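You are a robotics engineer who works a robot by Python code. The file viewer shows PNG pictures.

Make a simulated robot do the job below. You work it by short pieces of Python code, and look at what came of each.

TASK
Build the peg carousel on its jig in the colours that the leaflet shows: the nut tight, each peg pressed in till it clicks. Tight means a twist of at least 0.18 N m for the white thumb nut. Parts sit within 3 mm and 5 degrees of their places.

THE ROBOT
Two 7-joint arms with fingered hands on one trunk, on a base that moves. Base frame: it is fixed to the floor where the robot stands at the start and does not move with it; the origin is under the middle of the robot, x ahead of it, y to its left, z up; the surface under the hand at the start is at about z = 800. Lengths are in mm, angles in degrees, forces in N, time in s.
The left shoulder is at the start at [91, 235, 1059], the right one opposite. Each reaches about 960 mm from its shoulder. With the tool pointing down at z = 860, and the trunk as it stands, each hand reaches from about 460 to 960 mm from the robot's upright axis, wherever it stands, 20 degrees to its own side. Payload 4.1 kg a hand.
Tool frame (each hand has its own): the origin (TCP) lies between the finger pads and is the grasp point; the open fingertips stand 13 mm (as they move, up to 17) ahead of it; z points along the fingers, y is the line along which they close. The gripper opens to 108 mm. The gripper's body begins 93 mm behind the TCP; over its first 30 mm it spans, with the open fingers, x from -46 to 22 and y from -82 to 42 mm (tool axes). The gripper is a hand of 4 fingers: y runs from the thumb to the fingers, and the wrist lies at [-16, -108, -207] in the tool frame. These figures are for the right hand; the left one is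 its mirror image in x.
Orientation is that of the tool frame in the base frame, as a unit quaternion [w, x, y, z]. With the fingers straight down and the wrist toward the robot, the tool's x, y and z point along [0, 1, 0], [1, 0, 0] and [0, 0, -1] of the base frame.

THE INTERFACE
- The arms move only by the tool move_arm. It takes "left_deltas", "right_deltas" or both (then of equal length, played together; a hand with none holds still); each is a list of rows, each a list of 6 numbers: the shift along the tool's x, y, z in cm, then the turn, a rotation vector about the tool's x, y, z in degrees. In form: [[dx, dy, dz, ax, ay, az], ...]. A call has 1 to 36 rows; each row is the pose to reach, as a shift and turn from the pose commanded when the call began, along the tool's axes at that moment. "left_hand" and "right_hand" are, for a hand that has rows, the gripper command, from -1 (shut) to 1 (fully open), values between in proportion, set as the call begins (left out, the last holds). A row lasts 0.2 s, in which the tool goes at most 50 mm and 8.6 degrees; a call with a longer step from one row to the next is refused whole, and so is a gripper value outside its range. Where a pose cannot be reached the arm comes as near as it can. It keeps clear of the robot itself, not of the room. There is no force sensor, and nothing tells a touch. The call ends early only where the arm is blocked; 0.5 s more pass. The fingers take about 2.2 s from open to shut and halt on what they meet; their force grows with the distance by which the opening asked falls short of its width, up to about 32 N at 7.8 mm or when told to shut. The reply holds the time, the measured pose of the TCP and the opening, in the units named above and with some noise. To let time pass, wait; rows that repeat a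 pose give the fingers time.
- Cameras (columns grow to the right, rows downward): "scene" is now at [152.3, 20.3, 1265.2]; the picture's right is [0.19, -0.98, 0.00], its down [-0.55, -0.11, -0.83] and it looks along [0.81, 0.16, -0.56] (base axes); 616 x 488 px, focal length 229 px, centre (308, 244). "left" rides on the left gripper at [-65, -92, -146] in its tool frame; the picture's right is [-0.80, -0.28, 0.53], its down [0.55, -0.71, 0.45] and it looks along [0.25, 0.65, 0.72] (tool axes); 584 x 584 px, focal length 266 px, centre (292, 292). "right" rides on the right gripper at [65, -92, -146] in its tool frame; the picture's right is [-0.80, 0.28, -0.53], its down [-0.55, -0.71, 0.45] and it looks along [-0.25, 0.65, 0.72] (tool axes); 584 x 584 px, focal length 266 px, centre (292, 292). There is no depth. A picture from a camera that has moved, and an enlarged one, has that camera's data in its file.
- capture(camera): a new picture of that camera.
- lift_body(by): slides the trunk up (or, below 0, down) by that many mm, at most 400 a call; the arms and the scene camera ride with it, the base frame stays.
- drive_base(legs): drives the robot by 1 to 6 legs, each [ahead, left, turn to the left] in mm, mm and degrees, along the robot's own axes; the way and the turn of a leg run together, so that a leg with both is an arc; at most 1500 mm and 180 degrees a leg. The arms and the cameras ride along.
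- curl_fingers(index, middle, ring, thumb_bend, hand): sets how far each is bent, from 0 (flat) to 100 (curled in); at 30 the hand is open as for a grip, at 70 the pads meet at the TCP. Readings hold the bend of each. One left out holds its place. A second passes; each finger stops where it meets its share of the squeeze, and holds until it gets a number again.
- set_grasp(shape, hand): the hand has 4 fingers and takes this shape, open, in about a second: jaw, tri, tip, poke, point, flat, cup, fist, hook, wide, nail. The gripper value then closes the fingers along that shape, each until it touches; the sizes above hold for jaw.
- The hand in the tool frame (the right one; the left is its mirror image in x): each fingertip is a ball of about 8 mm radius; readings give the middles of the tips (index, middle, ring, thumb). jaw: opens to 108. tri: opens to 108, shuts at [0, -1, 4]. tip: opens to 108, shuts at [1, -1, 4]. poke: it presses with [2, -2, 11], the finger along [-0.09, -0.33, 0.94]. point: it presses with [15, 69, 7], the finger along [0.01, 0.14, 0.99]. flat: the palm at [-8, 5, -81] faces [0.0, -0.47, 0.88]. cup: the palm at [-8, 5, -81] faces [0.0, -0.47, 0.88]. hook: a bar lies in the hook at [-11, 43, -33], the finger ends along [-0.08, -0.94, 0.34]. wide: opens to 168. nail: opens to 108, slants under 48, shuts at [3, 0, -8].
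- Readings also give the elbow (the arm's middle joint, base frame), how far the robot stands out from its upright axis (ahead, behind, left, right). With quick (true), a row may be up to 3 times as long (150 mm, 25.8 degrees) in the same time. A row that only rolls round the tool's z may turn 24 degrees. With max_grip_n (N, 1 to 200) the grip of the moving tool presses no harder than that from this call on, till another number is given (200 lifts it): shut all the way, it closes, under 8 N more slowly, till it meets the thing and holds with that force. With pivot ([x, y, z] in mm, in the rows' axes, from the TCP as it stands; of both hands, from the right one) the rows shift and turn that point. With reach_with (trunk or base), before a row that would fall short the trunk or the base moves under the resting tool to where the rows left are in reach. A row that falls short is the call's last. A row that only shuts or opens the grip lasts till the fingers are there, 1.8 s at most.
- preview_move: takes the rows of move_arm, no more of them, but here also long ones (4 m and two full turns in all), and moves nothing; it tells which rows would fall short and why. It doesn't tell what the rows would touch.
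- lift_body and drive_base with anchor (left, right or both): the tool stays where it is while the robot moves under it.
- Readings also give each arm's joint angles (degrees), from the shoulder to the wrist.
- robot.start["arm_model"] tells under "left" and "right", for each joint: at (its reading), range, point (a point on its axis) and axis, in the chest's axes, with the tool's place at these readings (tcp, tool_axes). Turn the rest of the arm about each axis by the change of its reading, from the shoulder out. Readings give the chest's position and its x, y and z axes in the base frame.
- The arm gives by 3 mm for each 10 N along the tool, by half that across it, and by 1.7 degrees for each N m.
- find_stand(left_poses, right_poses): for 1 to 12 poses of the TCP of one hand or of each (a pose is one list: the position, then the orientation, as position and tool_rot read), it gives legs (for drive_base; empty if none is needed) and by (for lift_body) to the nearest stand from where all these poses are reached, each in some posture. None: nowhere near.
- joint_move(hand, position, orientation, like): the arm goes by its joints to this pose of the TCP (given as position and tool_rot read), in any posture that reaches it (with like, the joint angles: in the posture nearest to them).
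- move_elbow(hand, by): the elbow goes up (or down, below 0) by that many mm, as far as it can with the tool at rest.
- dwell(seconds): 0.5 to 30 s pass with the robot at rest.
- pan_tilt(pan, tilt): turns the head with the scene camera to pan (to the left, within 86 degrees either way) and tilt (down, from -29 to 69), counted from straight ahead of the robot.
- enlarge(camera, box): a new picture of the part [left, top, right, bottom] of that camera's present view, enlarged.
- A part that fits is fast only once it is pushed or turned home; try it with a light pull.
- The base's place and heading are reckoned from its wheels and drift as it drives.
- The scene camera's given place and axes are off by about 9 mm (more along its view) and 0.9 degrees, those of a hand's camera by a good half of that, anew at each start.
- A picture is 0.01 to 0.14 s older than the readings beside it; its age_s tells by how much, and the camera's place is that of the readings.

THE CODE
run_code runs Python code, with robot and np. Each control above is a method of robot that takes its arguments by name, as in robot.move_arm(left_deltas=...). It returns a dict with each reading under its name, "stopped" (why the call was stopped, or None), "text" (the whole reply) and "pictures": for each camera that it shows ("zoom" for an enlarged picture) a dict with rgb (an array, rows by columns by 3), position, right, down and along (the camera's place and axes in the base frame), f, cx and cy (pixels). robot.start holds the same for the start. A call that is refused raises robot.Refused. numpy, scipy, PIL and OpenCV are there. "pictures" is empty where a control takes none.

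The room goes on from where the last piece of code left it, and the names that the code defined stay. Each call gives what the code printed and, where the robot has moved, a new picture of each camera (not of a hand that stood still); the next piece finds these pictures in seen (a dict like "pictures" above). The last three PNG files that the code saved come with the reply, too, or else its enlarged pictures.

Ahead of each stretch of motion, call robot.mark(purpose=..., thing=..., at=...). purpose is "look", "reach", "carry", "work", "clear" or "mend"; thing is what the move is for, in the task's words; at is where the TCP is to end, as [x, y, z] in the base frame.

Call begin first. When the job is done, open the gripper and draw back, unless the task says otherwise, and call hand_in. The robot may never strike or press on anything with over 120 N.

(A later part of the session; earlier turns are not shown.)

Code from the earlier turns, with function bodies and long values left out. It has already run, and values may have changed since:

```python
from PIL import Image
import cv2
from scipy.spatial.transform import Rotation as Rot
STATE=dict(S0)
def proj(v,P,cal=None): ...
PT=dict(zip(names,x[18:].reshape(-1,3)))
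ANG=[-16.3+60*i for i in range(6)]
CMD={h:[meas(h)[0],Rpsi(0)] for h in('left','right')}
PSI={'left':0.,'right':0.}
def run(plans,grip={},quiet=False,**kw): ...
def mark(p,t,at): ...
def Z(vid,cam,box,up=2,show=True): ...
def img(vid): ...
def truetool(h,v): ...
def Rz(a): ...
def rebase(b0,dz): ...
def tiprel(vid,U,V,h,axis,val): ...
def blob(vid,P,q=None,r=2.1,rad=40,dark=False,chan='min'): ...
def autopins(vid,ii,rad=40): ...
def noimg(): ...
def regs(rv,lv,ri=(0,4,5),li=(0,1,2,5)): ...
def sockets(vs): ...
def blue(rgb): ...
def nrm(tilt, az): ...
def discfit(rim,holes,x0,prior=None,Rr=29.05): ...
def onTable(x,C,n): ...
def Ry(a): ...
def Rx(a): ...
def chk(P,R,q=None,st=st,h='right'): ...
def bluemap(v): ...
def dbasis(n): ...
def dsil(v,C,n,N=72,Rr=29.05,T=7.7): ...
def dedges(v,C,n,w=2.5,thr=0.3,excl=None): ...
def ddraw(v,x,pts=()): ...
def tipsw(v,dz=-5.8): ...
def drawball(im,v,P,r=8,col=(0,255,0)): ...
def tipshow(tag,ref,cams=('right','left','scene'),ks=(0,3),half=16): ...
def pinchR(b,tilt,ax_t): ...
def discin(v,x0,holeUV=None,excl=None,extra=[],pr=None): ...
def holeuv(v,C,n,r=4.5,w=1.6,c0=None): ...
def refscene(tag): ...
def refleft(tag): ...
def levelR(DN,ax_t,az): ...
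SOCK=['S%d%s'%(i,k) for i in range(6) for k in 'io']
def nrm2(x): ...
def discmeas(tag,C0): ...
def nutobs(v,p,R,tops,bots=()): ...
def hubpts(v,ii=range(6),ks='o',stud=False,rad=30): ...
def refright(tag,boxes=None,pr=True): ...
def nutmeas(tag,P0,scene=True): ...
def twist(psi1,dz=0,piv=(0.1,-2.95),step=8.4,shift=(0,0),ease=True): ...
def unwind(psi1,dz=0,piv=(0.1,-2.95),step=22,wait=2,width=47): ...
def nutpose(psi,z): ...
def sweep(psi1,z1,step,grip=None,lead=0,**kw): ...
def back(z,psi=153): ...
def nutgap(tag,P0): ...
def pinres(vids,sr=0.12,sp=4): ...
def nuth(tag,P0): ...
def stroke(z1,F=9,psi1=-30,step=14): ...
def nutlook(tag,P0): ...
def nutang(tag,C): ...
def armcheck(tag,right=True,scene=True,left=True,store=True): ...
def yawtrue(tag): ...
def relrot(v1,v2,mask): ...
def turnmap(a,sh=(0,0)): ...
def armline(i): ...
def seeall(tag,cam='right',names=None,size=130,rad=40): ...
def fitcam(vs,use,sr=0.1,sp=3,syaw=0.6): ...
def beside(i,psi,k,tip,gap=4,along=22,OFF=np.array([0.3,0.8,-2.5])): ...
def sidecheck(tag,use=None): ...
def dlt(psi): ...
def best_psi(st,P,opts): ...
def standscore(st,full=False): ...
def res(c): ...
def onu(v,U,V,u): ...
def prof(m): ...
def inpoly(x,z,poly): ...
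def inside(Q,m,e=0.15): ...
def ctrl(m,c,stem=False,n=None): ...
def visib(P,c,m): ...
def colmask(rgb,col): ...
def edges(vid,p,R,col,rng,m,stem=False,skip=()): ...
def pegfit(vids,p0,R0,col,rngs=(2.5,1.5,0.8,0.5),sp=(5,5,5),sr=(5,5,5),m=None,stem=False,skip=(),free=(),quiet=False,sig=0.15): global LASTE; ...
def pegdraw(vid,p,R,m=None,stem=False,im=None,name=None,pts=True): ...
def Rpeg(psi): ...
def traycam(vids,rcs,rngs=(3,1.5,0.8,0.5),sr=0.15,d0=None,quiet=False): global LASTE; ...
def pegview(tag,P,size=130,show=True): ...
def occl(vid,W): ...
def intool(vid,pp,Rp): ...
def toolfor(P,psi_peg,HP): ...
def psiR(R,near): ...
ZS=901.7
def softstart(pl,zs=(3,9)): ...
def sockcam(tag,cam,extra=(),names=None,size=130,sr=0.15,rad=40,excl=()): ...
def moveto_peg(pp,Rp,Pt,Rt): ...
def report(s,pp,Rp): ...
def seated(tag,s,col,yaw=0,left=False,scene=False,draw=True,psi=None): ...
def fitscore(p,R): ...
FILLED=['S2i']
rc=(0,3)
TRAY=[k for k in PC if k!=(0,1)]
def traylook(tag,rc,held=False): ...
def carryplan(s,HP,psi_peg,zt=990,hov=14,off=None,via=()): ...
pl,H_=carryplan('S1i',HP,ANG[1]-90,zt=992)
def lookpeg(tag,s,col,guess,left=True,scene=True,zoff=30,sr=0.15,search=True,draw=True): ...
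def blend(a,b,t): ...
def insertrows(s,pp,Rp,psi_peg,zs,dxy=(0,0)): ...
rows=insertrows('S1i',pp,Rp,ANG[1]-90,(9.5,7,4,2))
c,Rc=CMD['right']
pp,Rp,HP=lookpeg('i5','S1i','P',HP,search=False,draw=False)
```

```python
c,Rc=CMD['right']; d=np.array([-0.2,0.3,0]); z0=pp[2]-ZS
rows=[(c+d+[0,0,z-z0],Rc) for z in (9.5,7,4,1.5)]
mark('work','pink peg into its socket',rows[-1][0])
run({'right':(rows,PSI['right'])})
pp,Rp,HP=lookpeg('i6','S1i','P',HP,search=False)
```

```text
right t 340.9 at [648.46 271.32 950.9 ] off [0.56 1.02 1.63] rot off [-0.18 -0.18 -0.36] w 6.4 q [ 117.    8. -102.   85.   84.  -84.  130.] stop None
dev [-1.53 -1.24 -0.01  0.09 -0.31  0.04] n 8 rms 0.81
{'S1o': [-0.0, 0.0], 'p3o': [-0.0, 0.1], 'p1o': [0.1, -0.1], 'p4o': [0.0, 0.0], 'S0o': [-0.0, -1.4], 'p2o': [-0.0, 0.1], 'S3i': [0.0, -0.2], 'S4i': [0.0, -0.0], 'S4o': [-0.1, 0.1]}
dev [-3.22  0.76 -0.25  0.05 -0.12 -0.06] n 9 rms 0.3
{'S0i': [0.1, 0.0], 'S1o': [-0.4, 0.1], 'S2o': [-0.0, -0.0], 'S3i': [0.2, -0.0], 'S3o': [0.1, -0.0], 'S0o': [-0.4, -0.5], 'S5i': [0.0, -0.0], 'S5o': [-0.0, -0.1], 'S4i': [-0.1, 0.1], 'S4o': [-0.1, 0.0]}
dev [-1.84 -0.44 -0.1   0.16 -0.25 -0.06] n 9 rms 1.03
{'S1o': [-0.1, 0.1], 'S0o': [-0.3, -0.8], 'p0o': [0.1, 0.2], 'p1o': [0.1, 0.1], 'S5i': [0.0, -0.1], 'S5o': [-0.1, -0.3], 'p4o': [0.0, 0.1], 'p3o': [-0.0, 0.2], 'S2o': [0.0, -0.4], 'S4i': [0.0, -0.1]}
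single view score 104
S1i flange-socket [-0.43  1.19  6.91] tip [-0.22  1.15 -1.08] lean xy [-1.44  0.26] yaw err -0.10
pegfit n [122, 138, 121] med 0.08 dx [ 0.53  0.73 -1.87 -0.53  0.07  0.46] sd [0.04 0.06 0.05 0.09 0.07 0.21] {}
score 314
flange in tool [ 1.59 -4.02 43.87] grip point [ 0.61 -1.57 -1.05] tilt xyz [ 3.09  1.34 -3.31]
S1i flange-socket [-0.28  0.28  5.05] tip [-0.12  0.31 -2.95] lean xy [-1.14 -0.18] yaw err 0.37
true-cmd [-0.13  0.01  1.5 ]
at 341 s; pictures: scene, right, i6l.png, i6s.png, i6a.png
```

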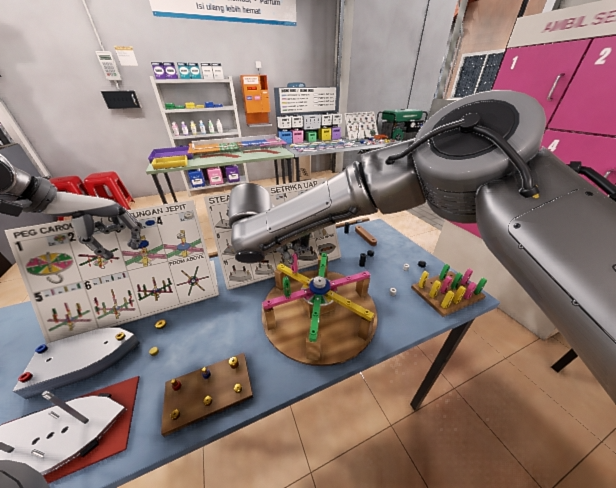

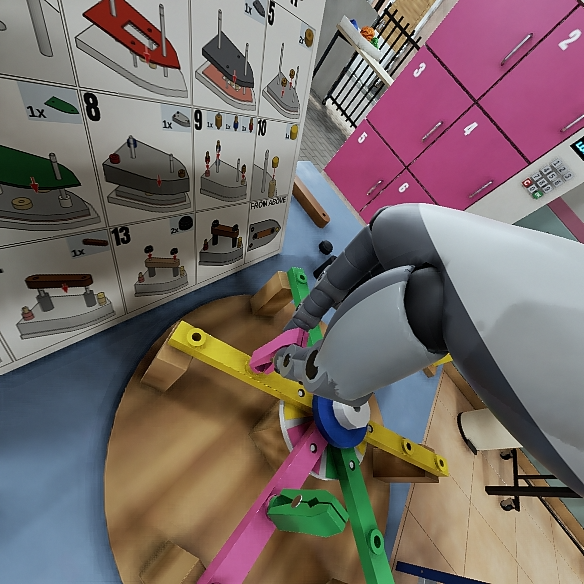

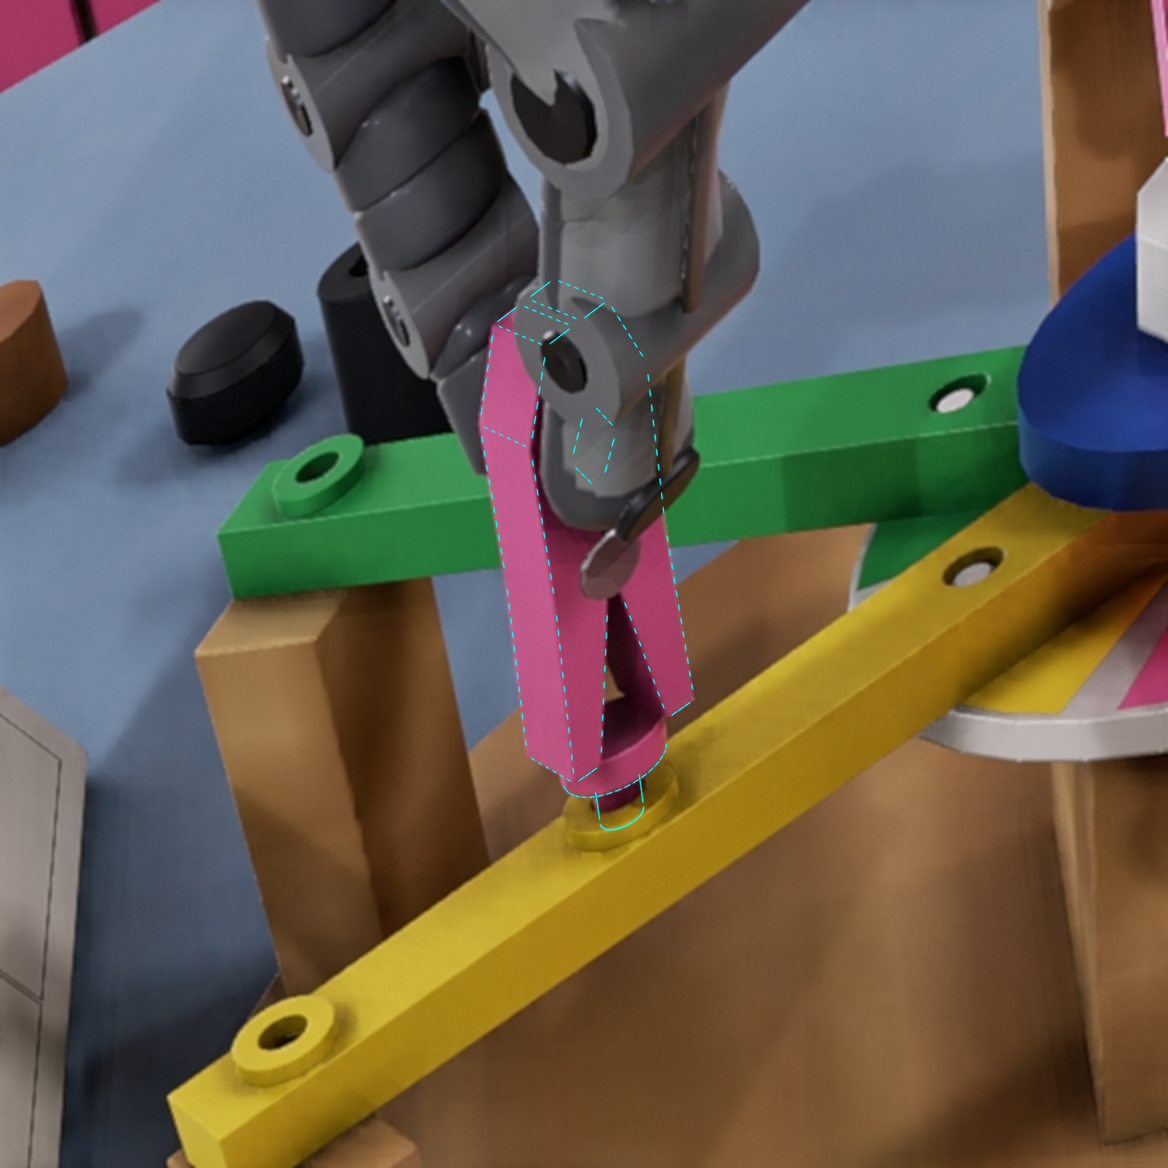

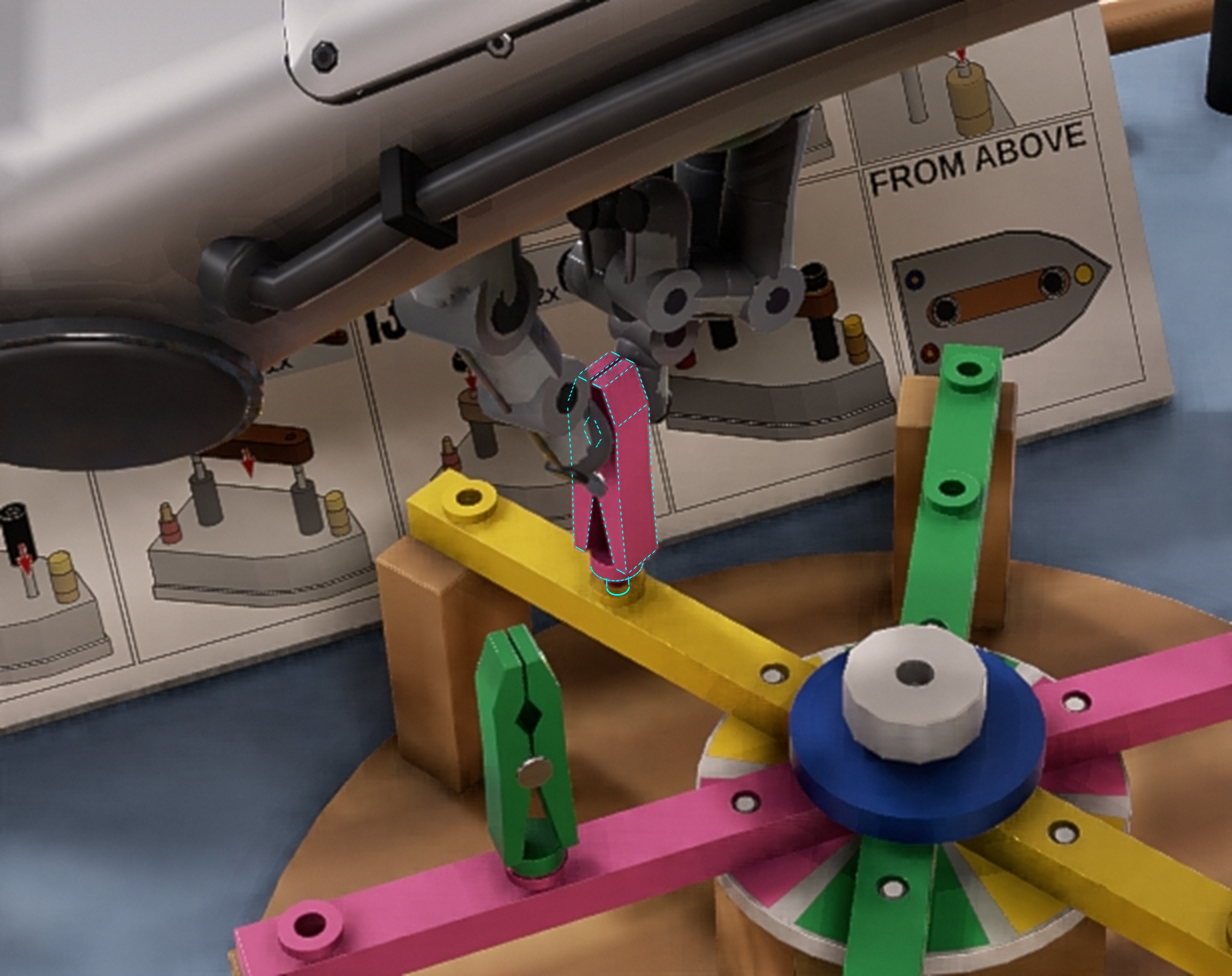

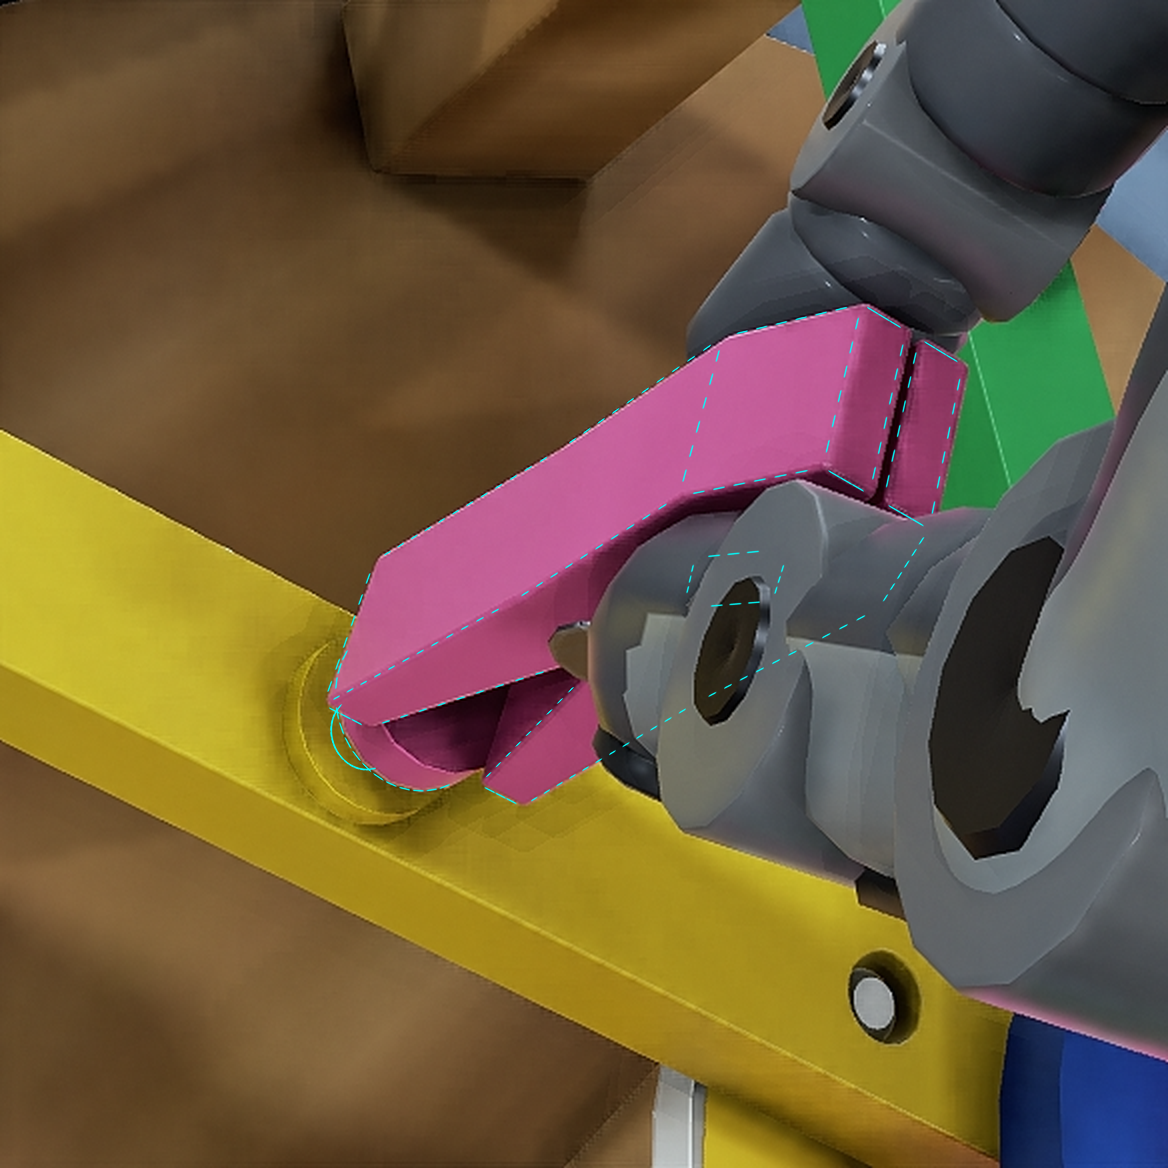

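```python
c,Rc=CMD['right']; d=np.array([1.0,0,0])
rows=[(c+d+[0,0,z-1.5],Rc) for z in (0,-2,-3.5)]
mark('work','pink peg pressed into its socket',rows[-1][0])
run({'right':(rows,PSI['right'])})
pp,Rp=seated('i7','S1i','P',left=True)
p,R=truetool('right','i7a'); print(p-CMD['right'][0]); HP=intool('i7a',pp,Rp)
```

```text
right t 341.8 at [649.06 270.82 945.  ] off [0.16 0.52 0.73] rot off [-0.11 -0.03 -0.26] w 6.4 q [ 116.    8. -102.   85.   84.  -84.  130.] stop None
dev [-0.82 -0.67  1.36  0.04 -0.48 -0.07] n 8 rms 0.81
{'S1o': [0.0, 0.0], 'p3o': [-0.1, 0.1], 'p1o': [0.0, -0.1], 'p4o': [0.0, -0.0], 'S0o': [0.1, -1.5], 'p2o': [-0.1, 0.1], 'S3i': [0.1, -0.1], 'S4i': [0.0, -0.0], 'S4o': [-0.1, 0.1]}
dev [-1.98 -0.05 -0.1   0.06 -0.28 -0.05] n 9 rms 1.02
{'S1o': [-0.0, -0.0], 'S0o': [-0.2, -0.9], 'p0o': [0.1, 0.1], 'p1o': [0.1, 0.2], 'S5i': [0.0, -0.1], 'S5o': [-0.1, -0.3], 'p4o': [0.0, 0.1], 'p3o': [-0.0, 0.2], 'S2o': [-0.0, -0.4], 'S4i': [-0.0, -0.0]}
score 171
S1i flange-socket [-0.05  0.3   0.6 ] tip [-0.12  0.33 -7.4 ] lean xy [ 0.49 -0.17] yaw err 0.59
[ 0.36 -0.08  2.12]
flange in tool [ 0.68 -4.91 43.89] grip point [ 0.71 -1.65 -0.99] tilt xyz [ 4.15  0.1  -3.58]
at 342 s; pictures: scene, right, i7a.png, i7l.png
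```

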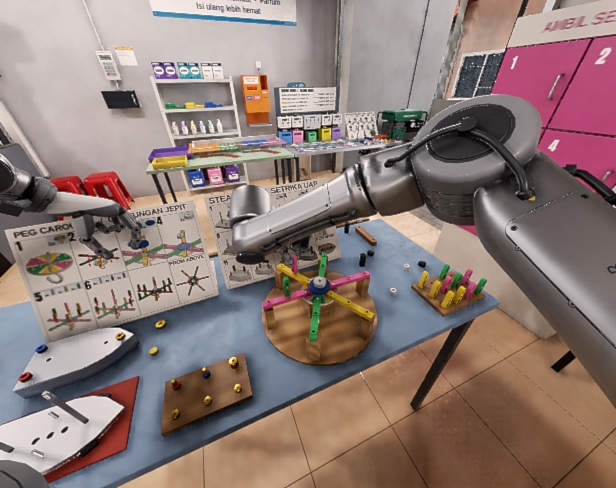

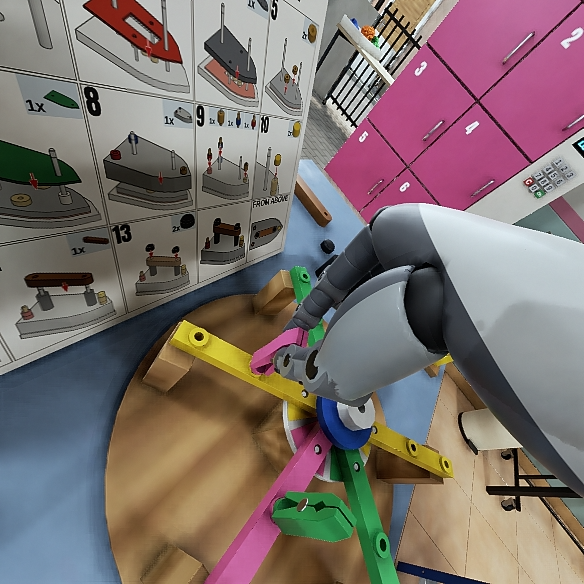

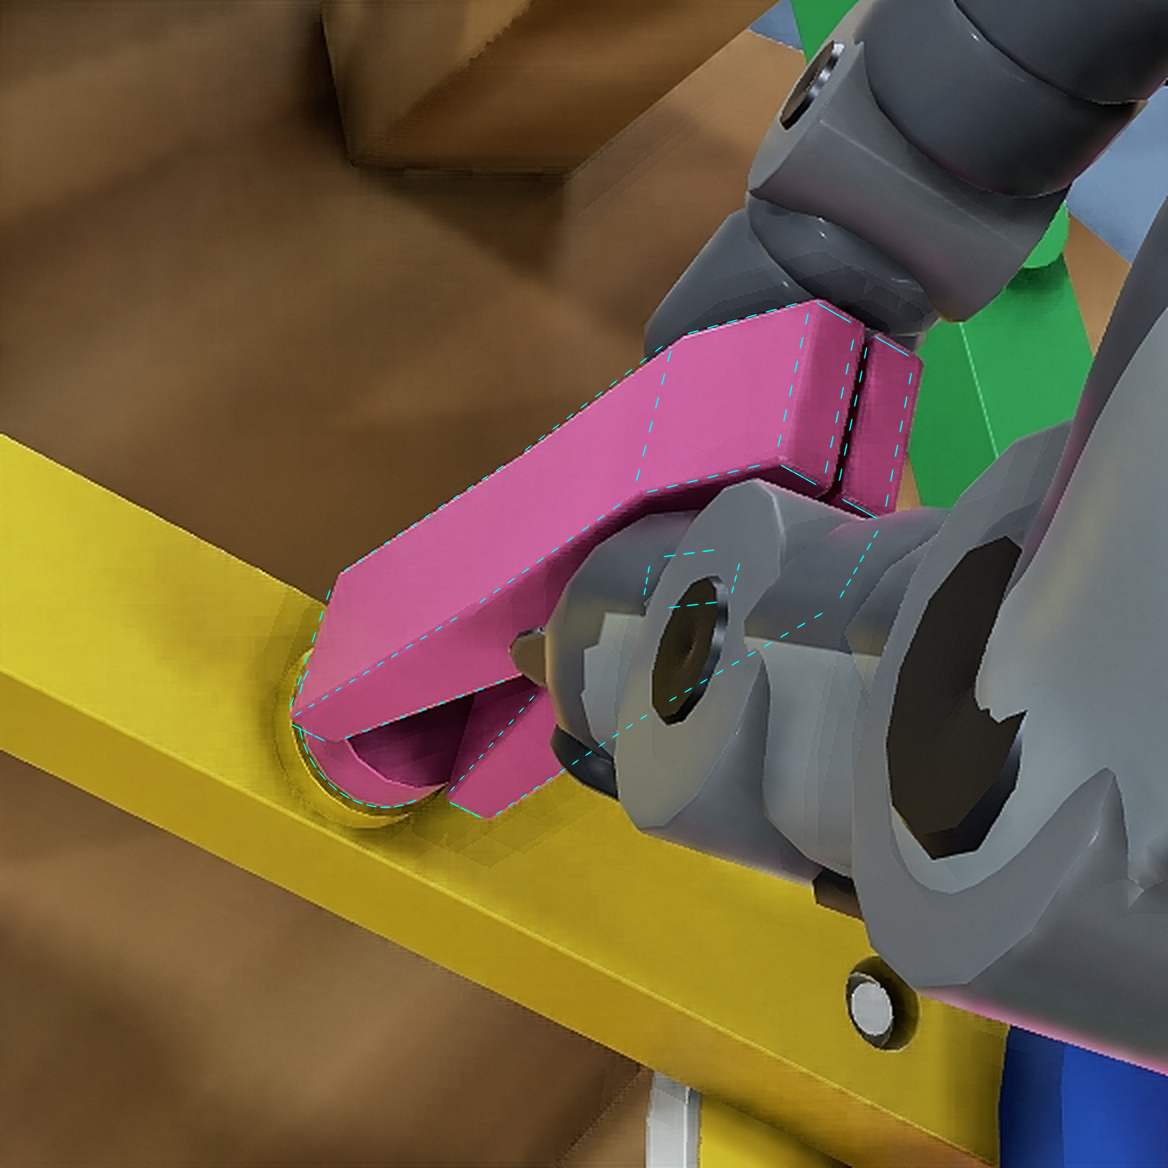

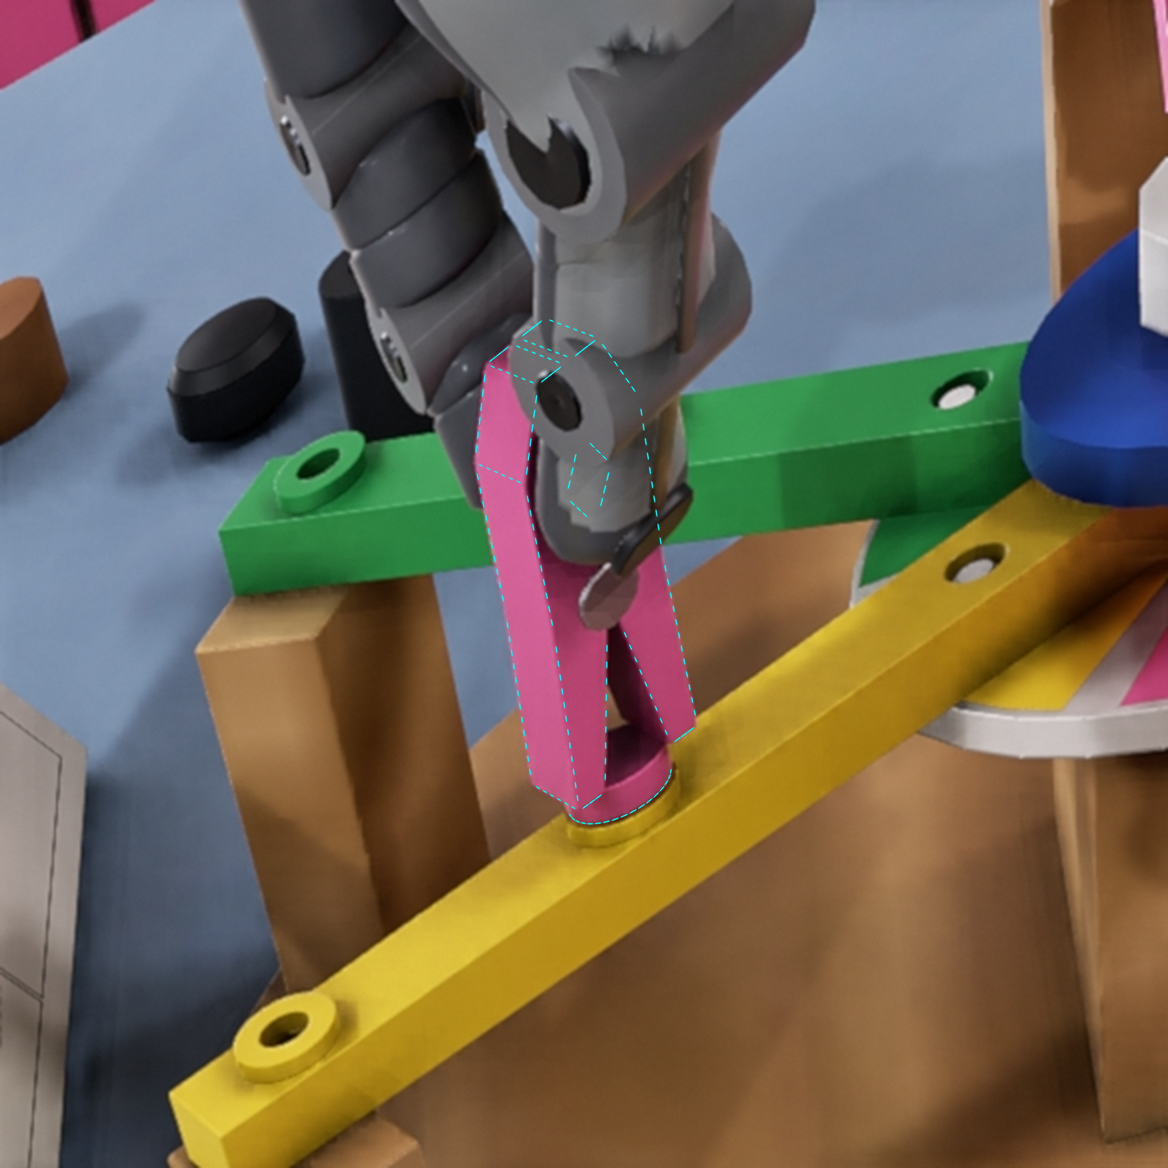

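```python
c,Rc=CMD['right']
rows=[(c+[0,0,z],Rc) for z in (-1.5,-3)]
mark('work','pink peg pressed into its socket',rows[-1][0])
run({'right':(rows,PSI['right'])})
pp,Rp=seated('i8','S1i','P',left=True)
p,R=truetool('right','i8a'); print(p-CMD['right'][0]); HP=intool('i8a',pp,Rp)
def crop(v,P,w=150,k=4):
    q=proj(v,P); return cv2.resize(img(v)[int(q[1])-w//2:int(q[1])+w//2,int(q[0])-w//2:int(q[0])+w//2],None,fx=k,fy=k,interpolation=cv2.INTER_CUBIC)
Image.fromarray(np.vstack([np.hstack([crop(t+'l',PT['S1i']) for t in('i7','i8')]),np.hstack([crop(t+'a',PT['S1i'],200,3) for t in('i7','i8')])])).save('cmp.png')
```

```text
right t 342.5 at [650.16 270.22 944.7 ] off [ 1.26 -0.08  3.43] rot off [-0.14 -0.29 -0.36] w 6.4 q [ 116.    8. -103.   85.   83.  -84.  130.] stop None
dev [-1.09 -0.44  0.77  0.05 -0.24  0.04] n 8 rms 0.86
{'S1o': [0.0, 0.0], 'p3o': [-0.1, 0.0], 'p1o': [0.1, -0.1], 'p4o': [0.0, -0.0], 'S0o': [-0.0, -1.2], 'p2o': [-0.0, 0.1], 'S3i': [0.1, -0.1], 'S4i': [0.0, -0.0], 'S4o': [-0.1, 0.2]}
dev [-1.14 -0.47 -0.61 -0.02 -0.19 -0.04] n 9 rms 0.76
{'S1o': [-0.1, 0.1], 'S0o': [-0.3, -0.7], 'p0o': [0.2, 0.1], 'p1o': [0.1, 0.0], 'S5i': [0.0, -0.1], 'S5o': [-0.1, -0.1], 'p4o': [0.0, 0.0], 'p3o': [-0.0, 0.1], 'S2o': [-0.0, -0.2], 'S4i': [-0.0, 0.1]}
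score 168
S1i flange-socket [-0.02  0.39  0.28] tip [-0.15  0.52 -7.72] lean xy [ 0.93 -0.92] yaw err 0.59
[ 0.85 -0.39  4.15]
flange in tool [ 0.58 -5.48 43.2 ] grip point [ 0.5  -1.53 -1.63] tilt xyz [ 5.03  0.25 -3.57]
at 342 s; pictures: scene, i8a.png, i8l.png, cmp.png
```

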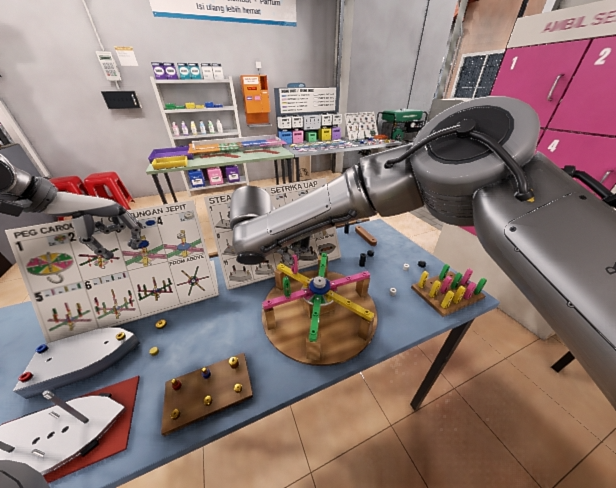

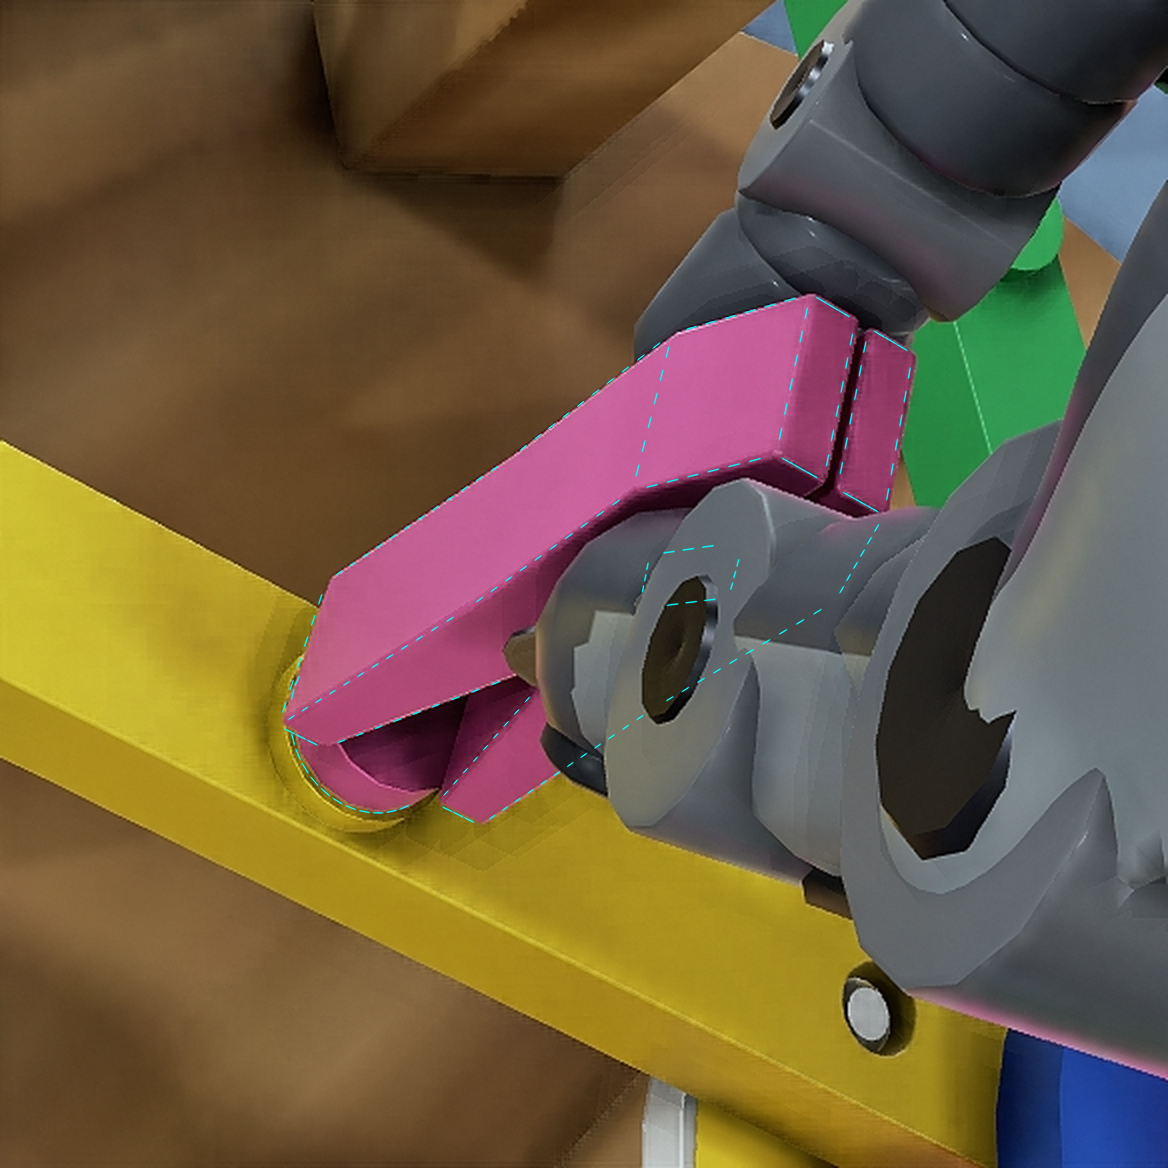

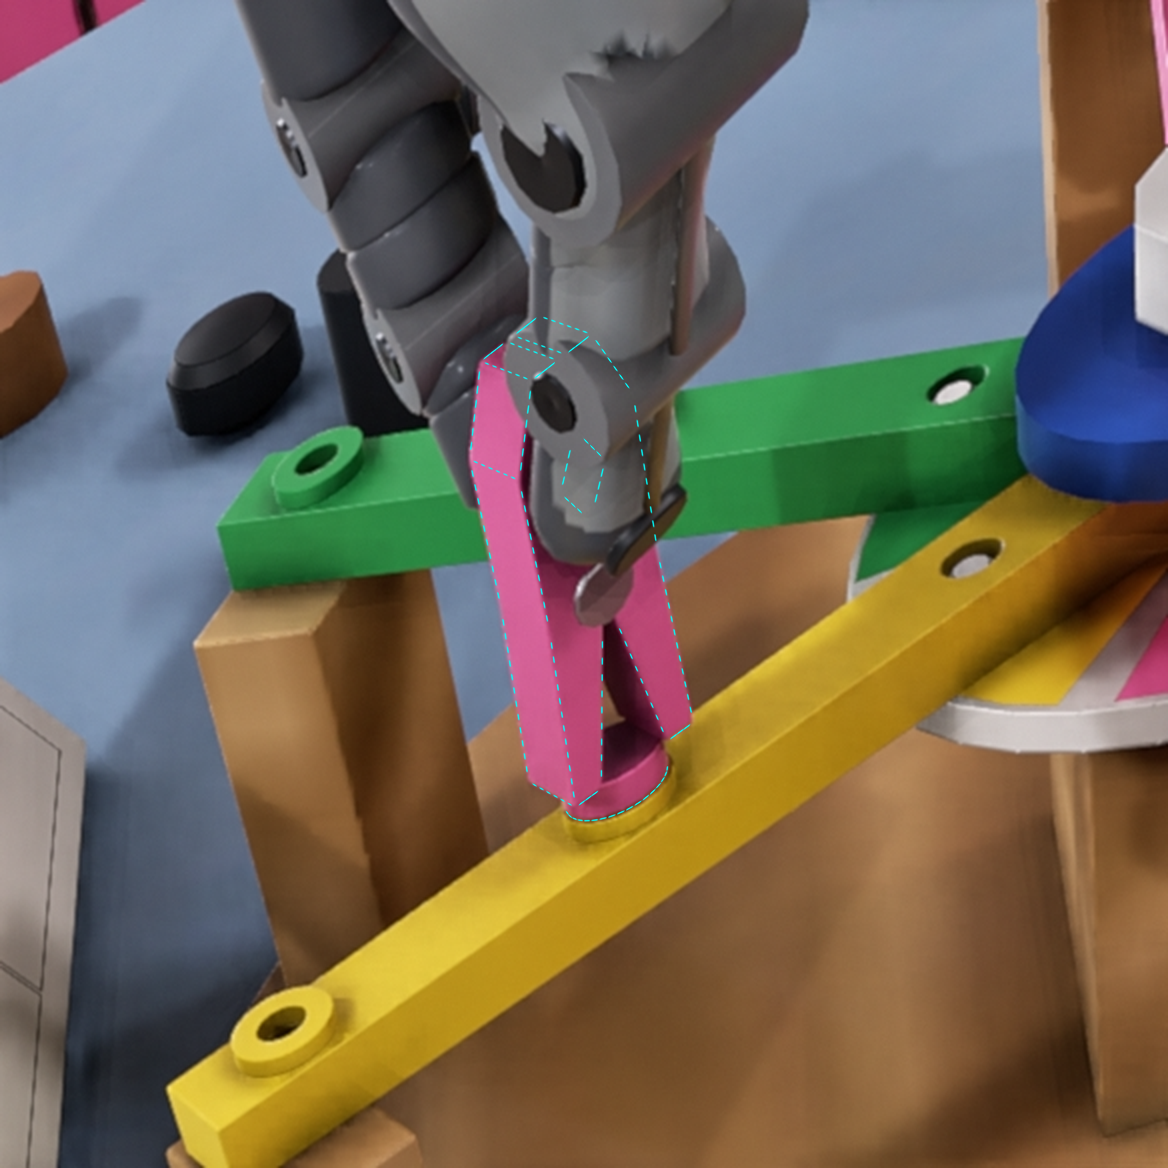

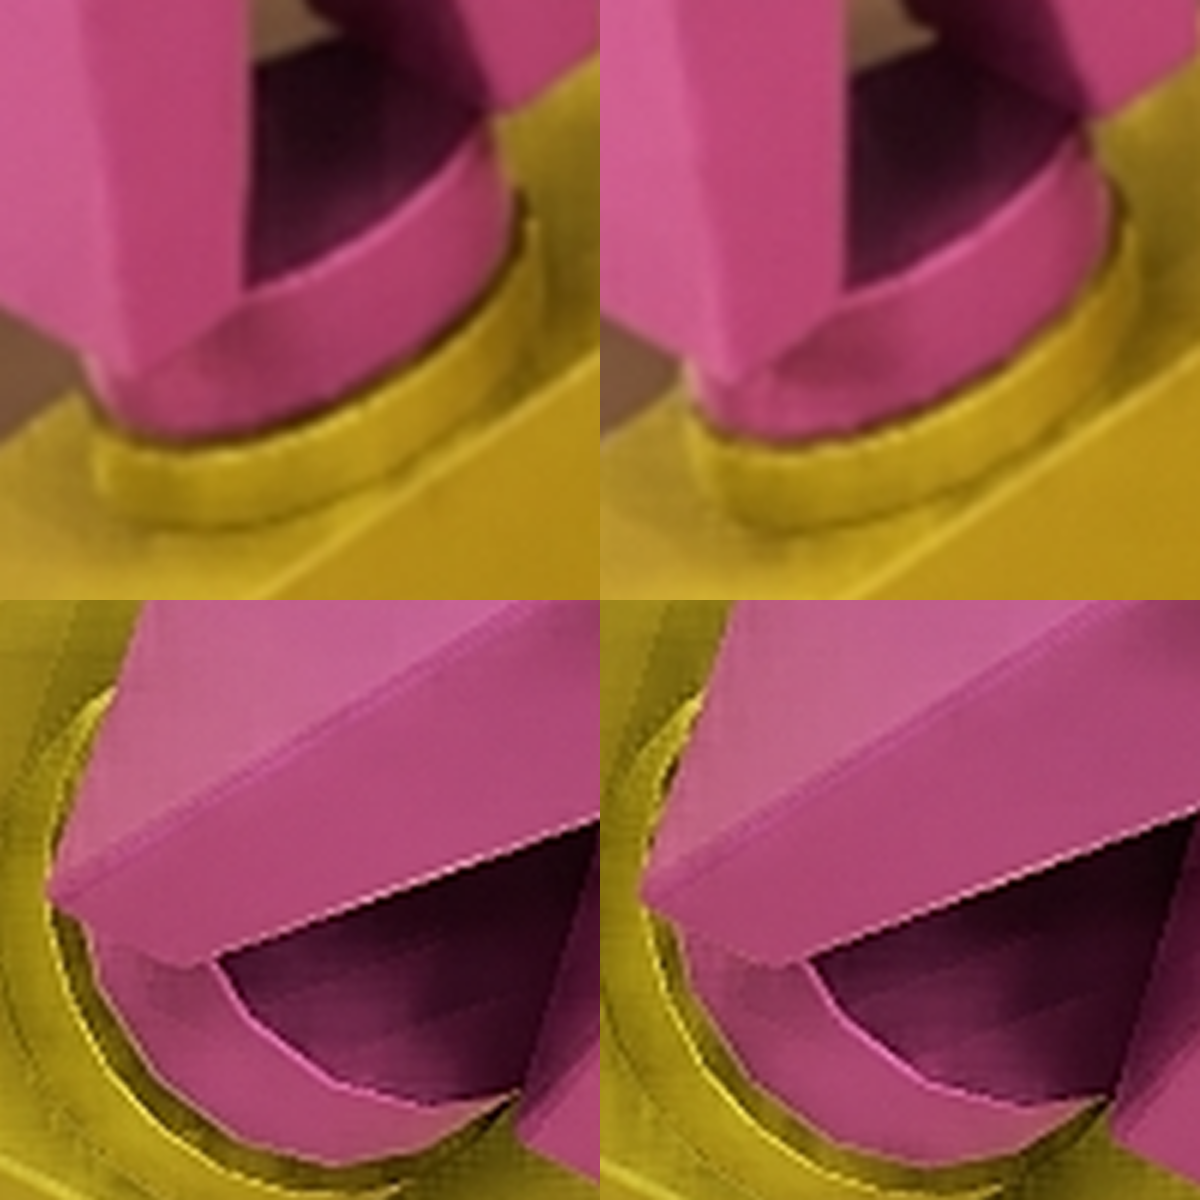

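```python
c,Rc=CMD['right']
mark('work','light pull on the pink peg',c+[0,0,8.3])
run({'right':([(c+[-0.3,0.3,4.5],Rc),(c+[-0.4,0.4,8.3],Rc)],PSI['right'])})
pp,Rp=seated('i9','S1i','P',left=True,draw=False)
p,R=truetool('right','i9a'); print(p-CMD['right'][0]); HP=intool('i9a',pp,Rp)
Image.fromarray(np.vstack([np.hstack([crop(t+'l',PT['S1i']) for t in('i8','i9')]),np.hstack([crop(t+'a',PT['S1i'],200,3) for t in('i8','i9')])])).save('cmp.png')
```

```text
right t 343.3 at [648.36 272.02 945.7 ] off [-0.14  1.32 -3.87] rot off [-0.22 -0.07 -0.26] w 6.3 q [ 116.    8. -102.   85.   84.  -84.  130.] stop None
dev [ 0.62 -1.9   0.75  0.01 -0.02  0.03] n 8 rms 0.86
{'S1o': [-0.0, 0.0], 'p3o': [-0.1, 0.0], 'p1o': [0.1, -0.1], 'p4o': [-0.0, -0.1], 'S0o': [0.0, -1.3], 'p2o': [-0.1, 0.1], 'S3i': [0.1, -0.1], 'S4i': [-0.0, -0.0], 'S4o': [-0.0, 0.2]}
dev [-1.36  0.06 -1.07 -0.02 -0.05  0.01] n 9 rms 0.77
{'S1o': [-0.1, 0.0], 'S0o': [-0.3, -0.7], 'p0o': [0.2, 0.1], 'p1o': [0.1, 0.1], 'S5i': [0.0, -0.1], 'S5o': [-0.1, -0.1], 'p4o': [0.0, -0.0], 'p3o': [-0.0, 0.1], 'S2o': [-0.0, -0.2], 'S4i': [-0.0, 0.1]}
score 168
S1i flange-socket [-0.08  0.4   0.26] tip [-0.11  0.49 -7.74] lean xy [ 0.25 -0.6 ] yaw err 0.65
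[ 0.57 -0.54 -3.15]
flange in tool [ 1.23 -4.82 44.27] grip point [ 0.57 -1.56 -0.61] tilt xyz [ 4.13  0.96 -3.53]
at 343 s; pictures: scene, cmp.png
```

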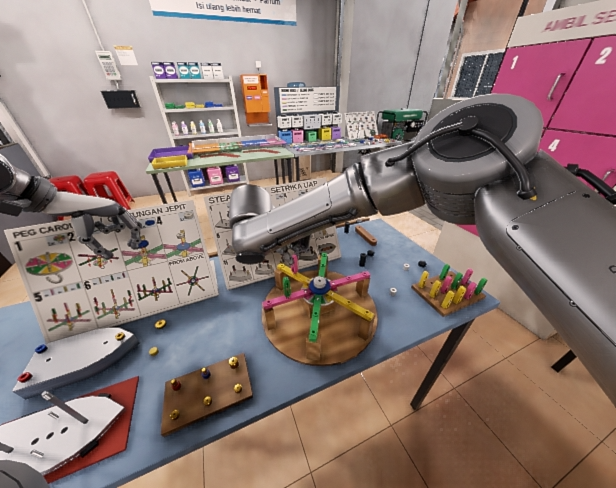

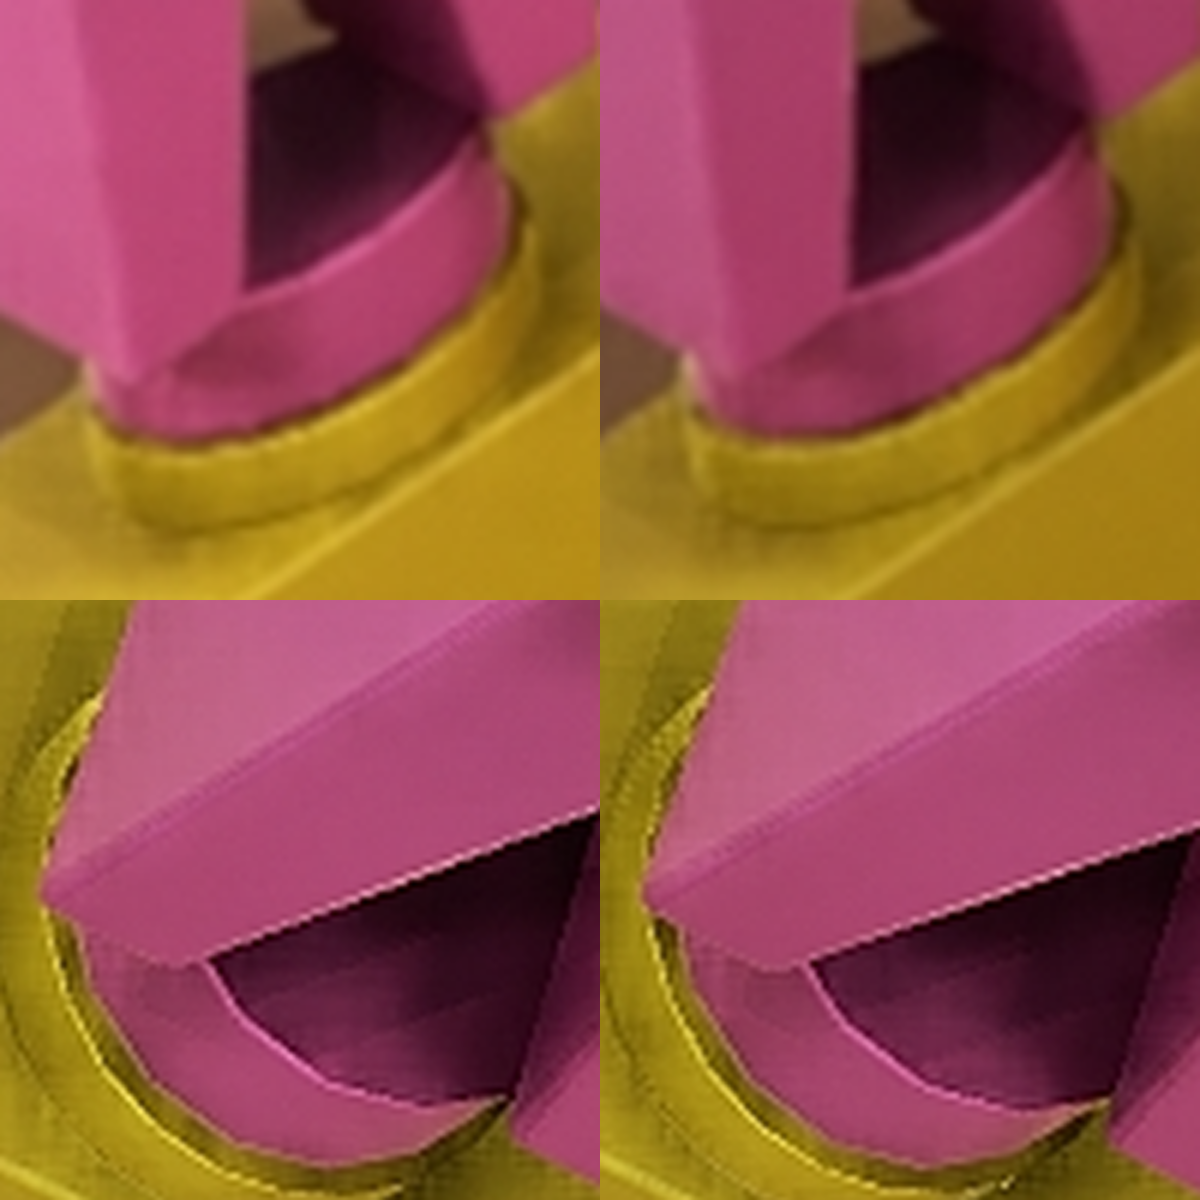

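```python
c,Rc=CMD['right']
mark('work','light pull on the pink peg',c+[0,0,2.2])
run({'right':([(c+[0,0,2.2],Rc)],PSI['right'])})
pp,Rp=seated('i10','S1i','P',left=True,draw=False)
p,R=truetool('right','i10a'); print(p-CMD['right'][0]); HP=intool('i10a',pp,Rp)
Image.fromarray(np.vstack([np.hstack([crop(t+'l',PT['S1i']) for t in('i9','i10')]),np.hstack([crop(t+'a',PT['S1i'],200,3) for t in('i9','i10')])])).save('cmp.png')
```

```text
right t 343.8 at [648.66 271.02 948.8 ] off [ 0.16  0.32 -2.97] rot off [-0.22 -0.07 -0.26] w 6.3 q [ 116.    8. -102.   85.   84.  -84.  130.] stop None
dev [ 1.07 -0.02 -2.69 -0.29  0.25 -0.03] n 8 rms 0.86
{'S1o': [0.0, 0.0], 'p3o': [-0.1, 0.0], 'p1o': [0.0, -0.1], 'p4o': [0.1, -0.0], 'S0o': [0.0, -1.3], 'p2o': [-0.1, 0.1], 'S3i': [0.1, -0.1], 'S4i': [-0.0, -0.0], 'S4o': [-0.1, 0.2]}
dev [ 1.33  1.68 -4.36 -0.34  0.3  -0.09] n 9 rms 0.84
{'S1o': [-0.1, -0.0], 'S0o': [-0.3, -0.6], 'p0o': [0.2, 0.1], 'p1o': [0.1, 0.1], 'S5i': [0.0, -0.0], 'S5o': [-0.1, -0.2], 'p4o': [0.0, -0.0], 'p3o': [-0.0, 0.1], 'S2o': [-0.0, -0.2], 'S4i': [-0.0, 0.0]}
score 165
S1i flange-socket [-0.11  0.5   0.33] tip [-0.15  0.59 -7.67] lean xy [ 0.32 -0.61] yaw err 0.60
[ 0.56 -0.41 -5.11]
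flange in tool [ 1.51 -4.87 44.42] grip point [ 0.58 -1.51 -0.45] tilt xyz [ 4.23  1.31 -3.52]
at 344 s; pictures: scene, cmp.png
```

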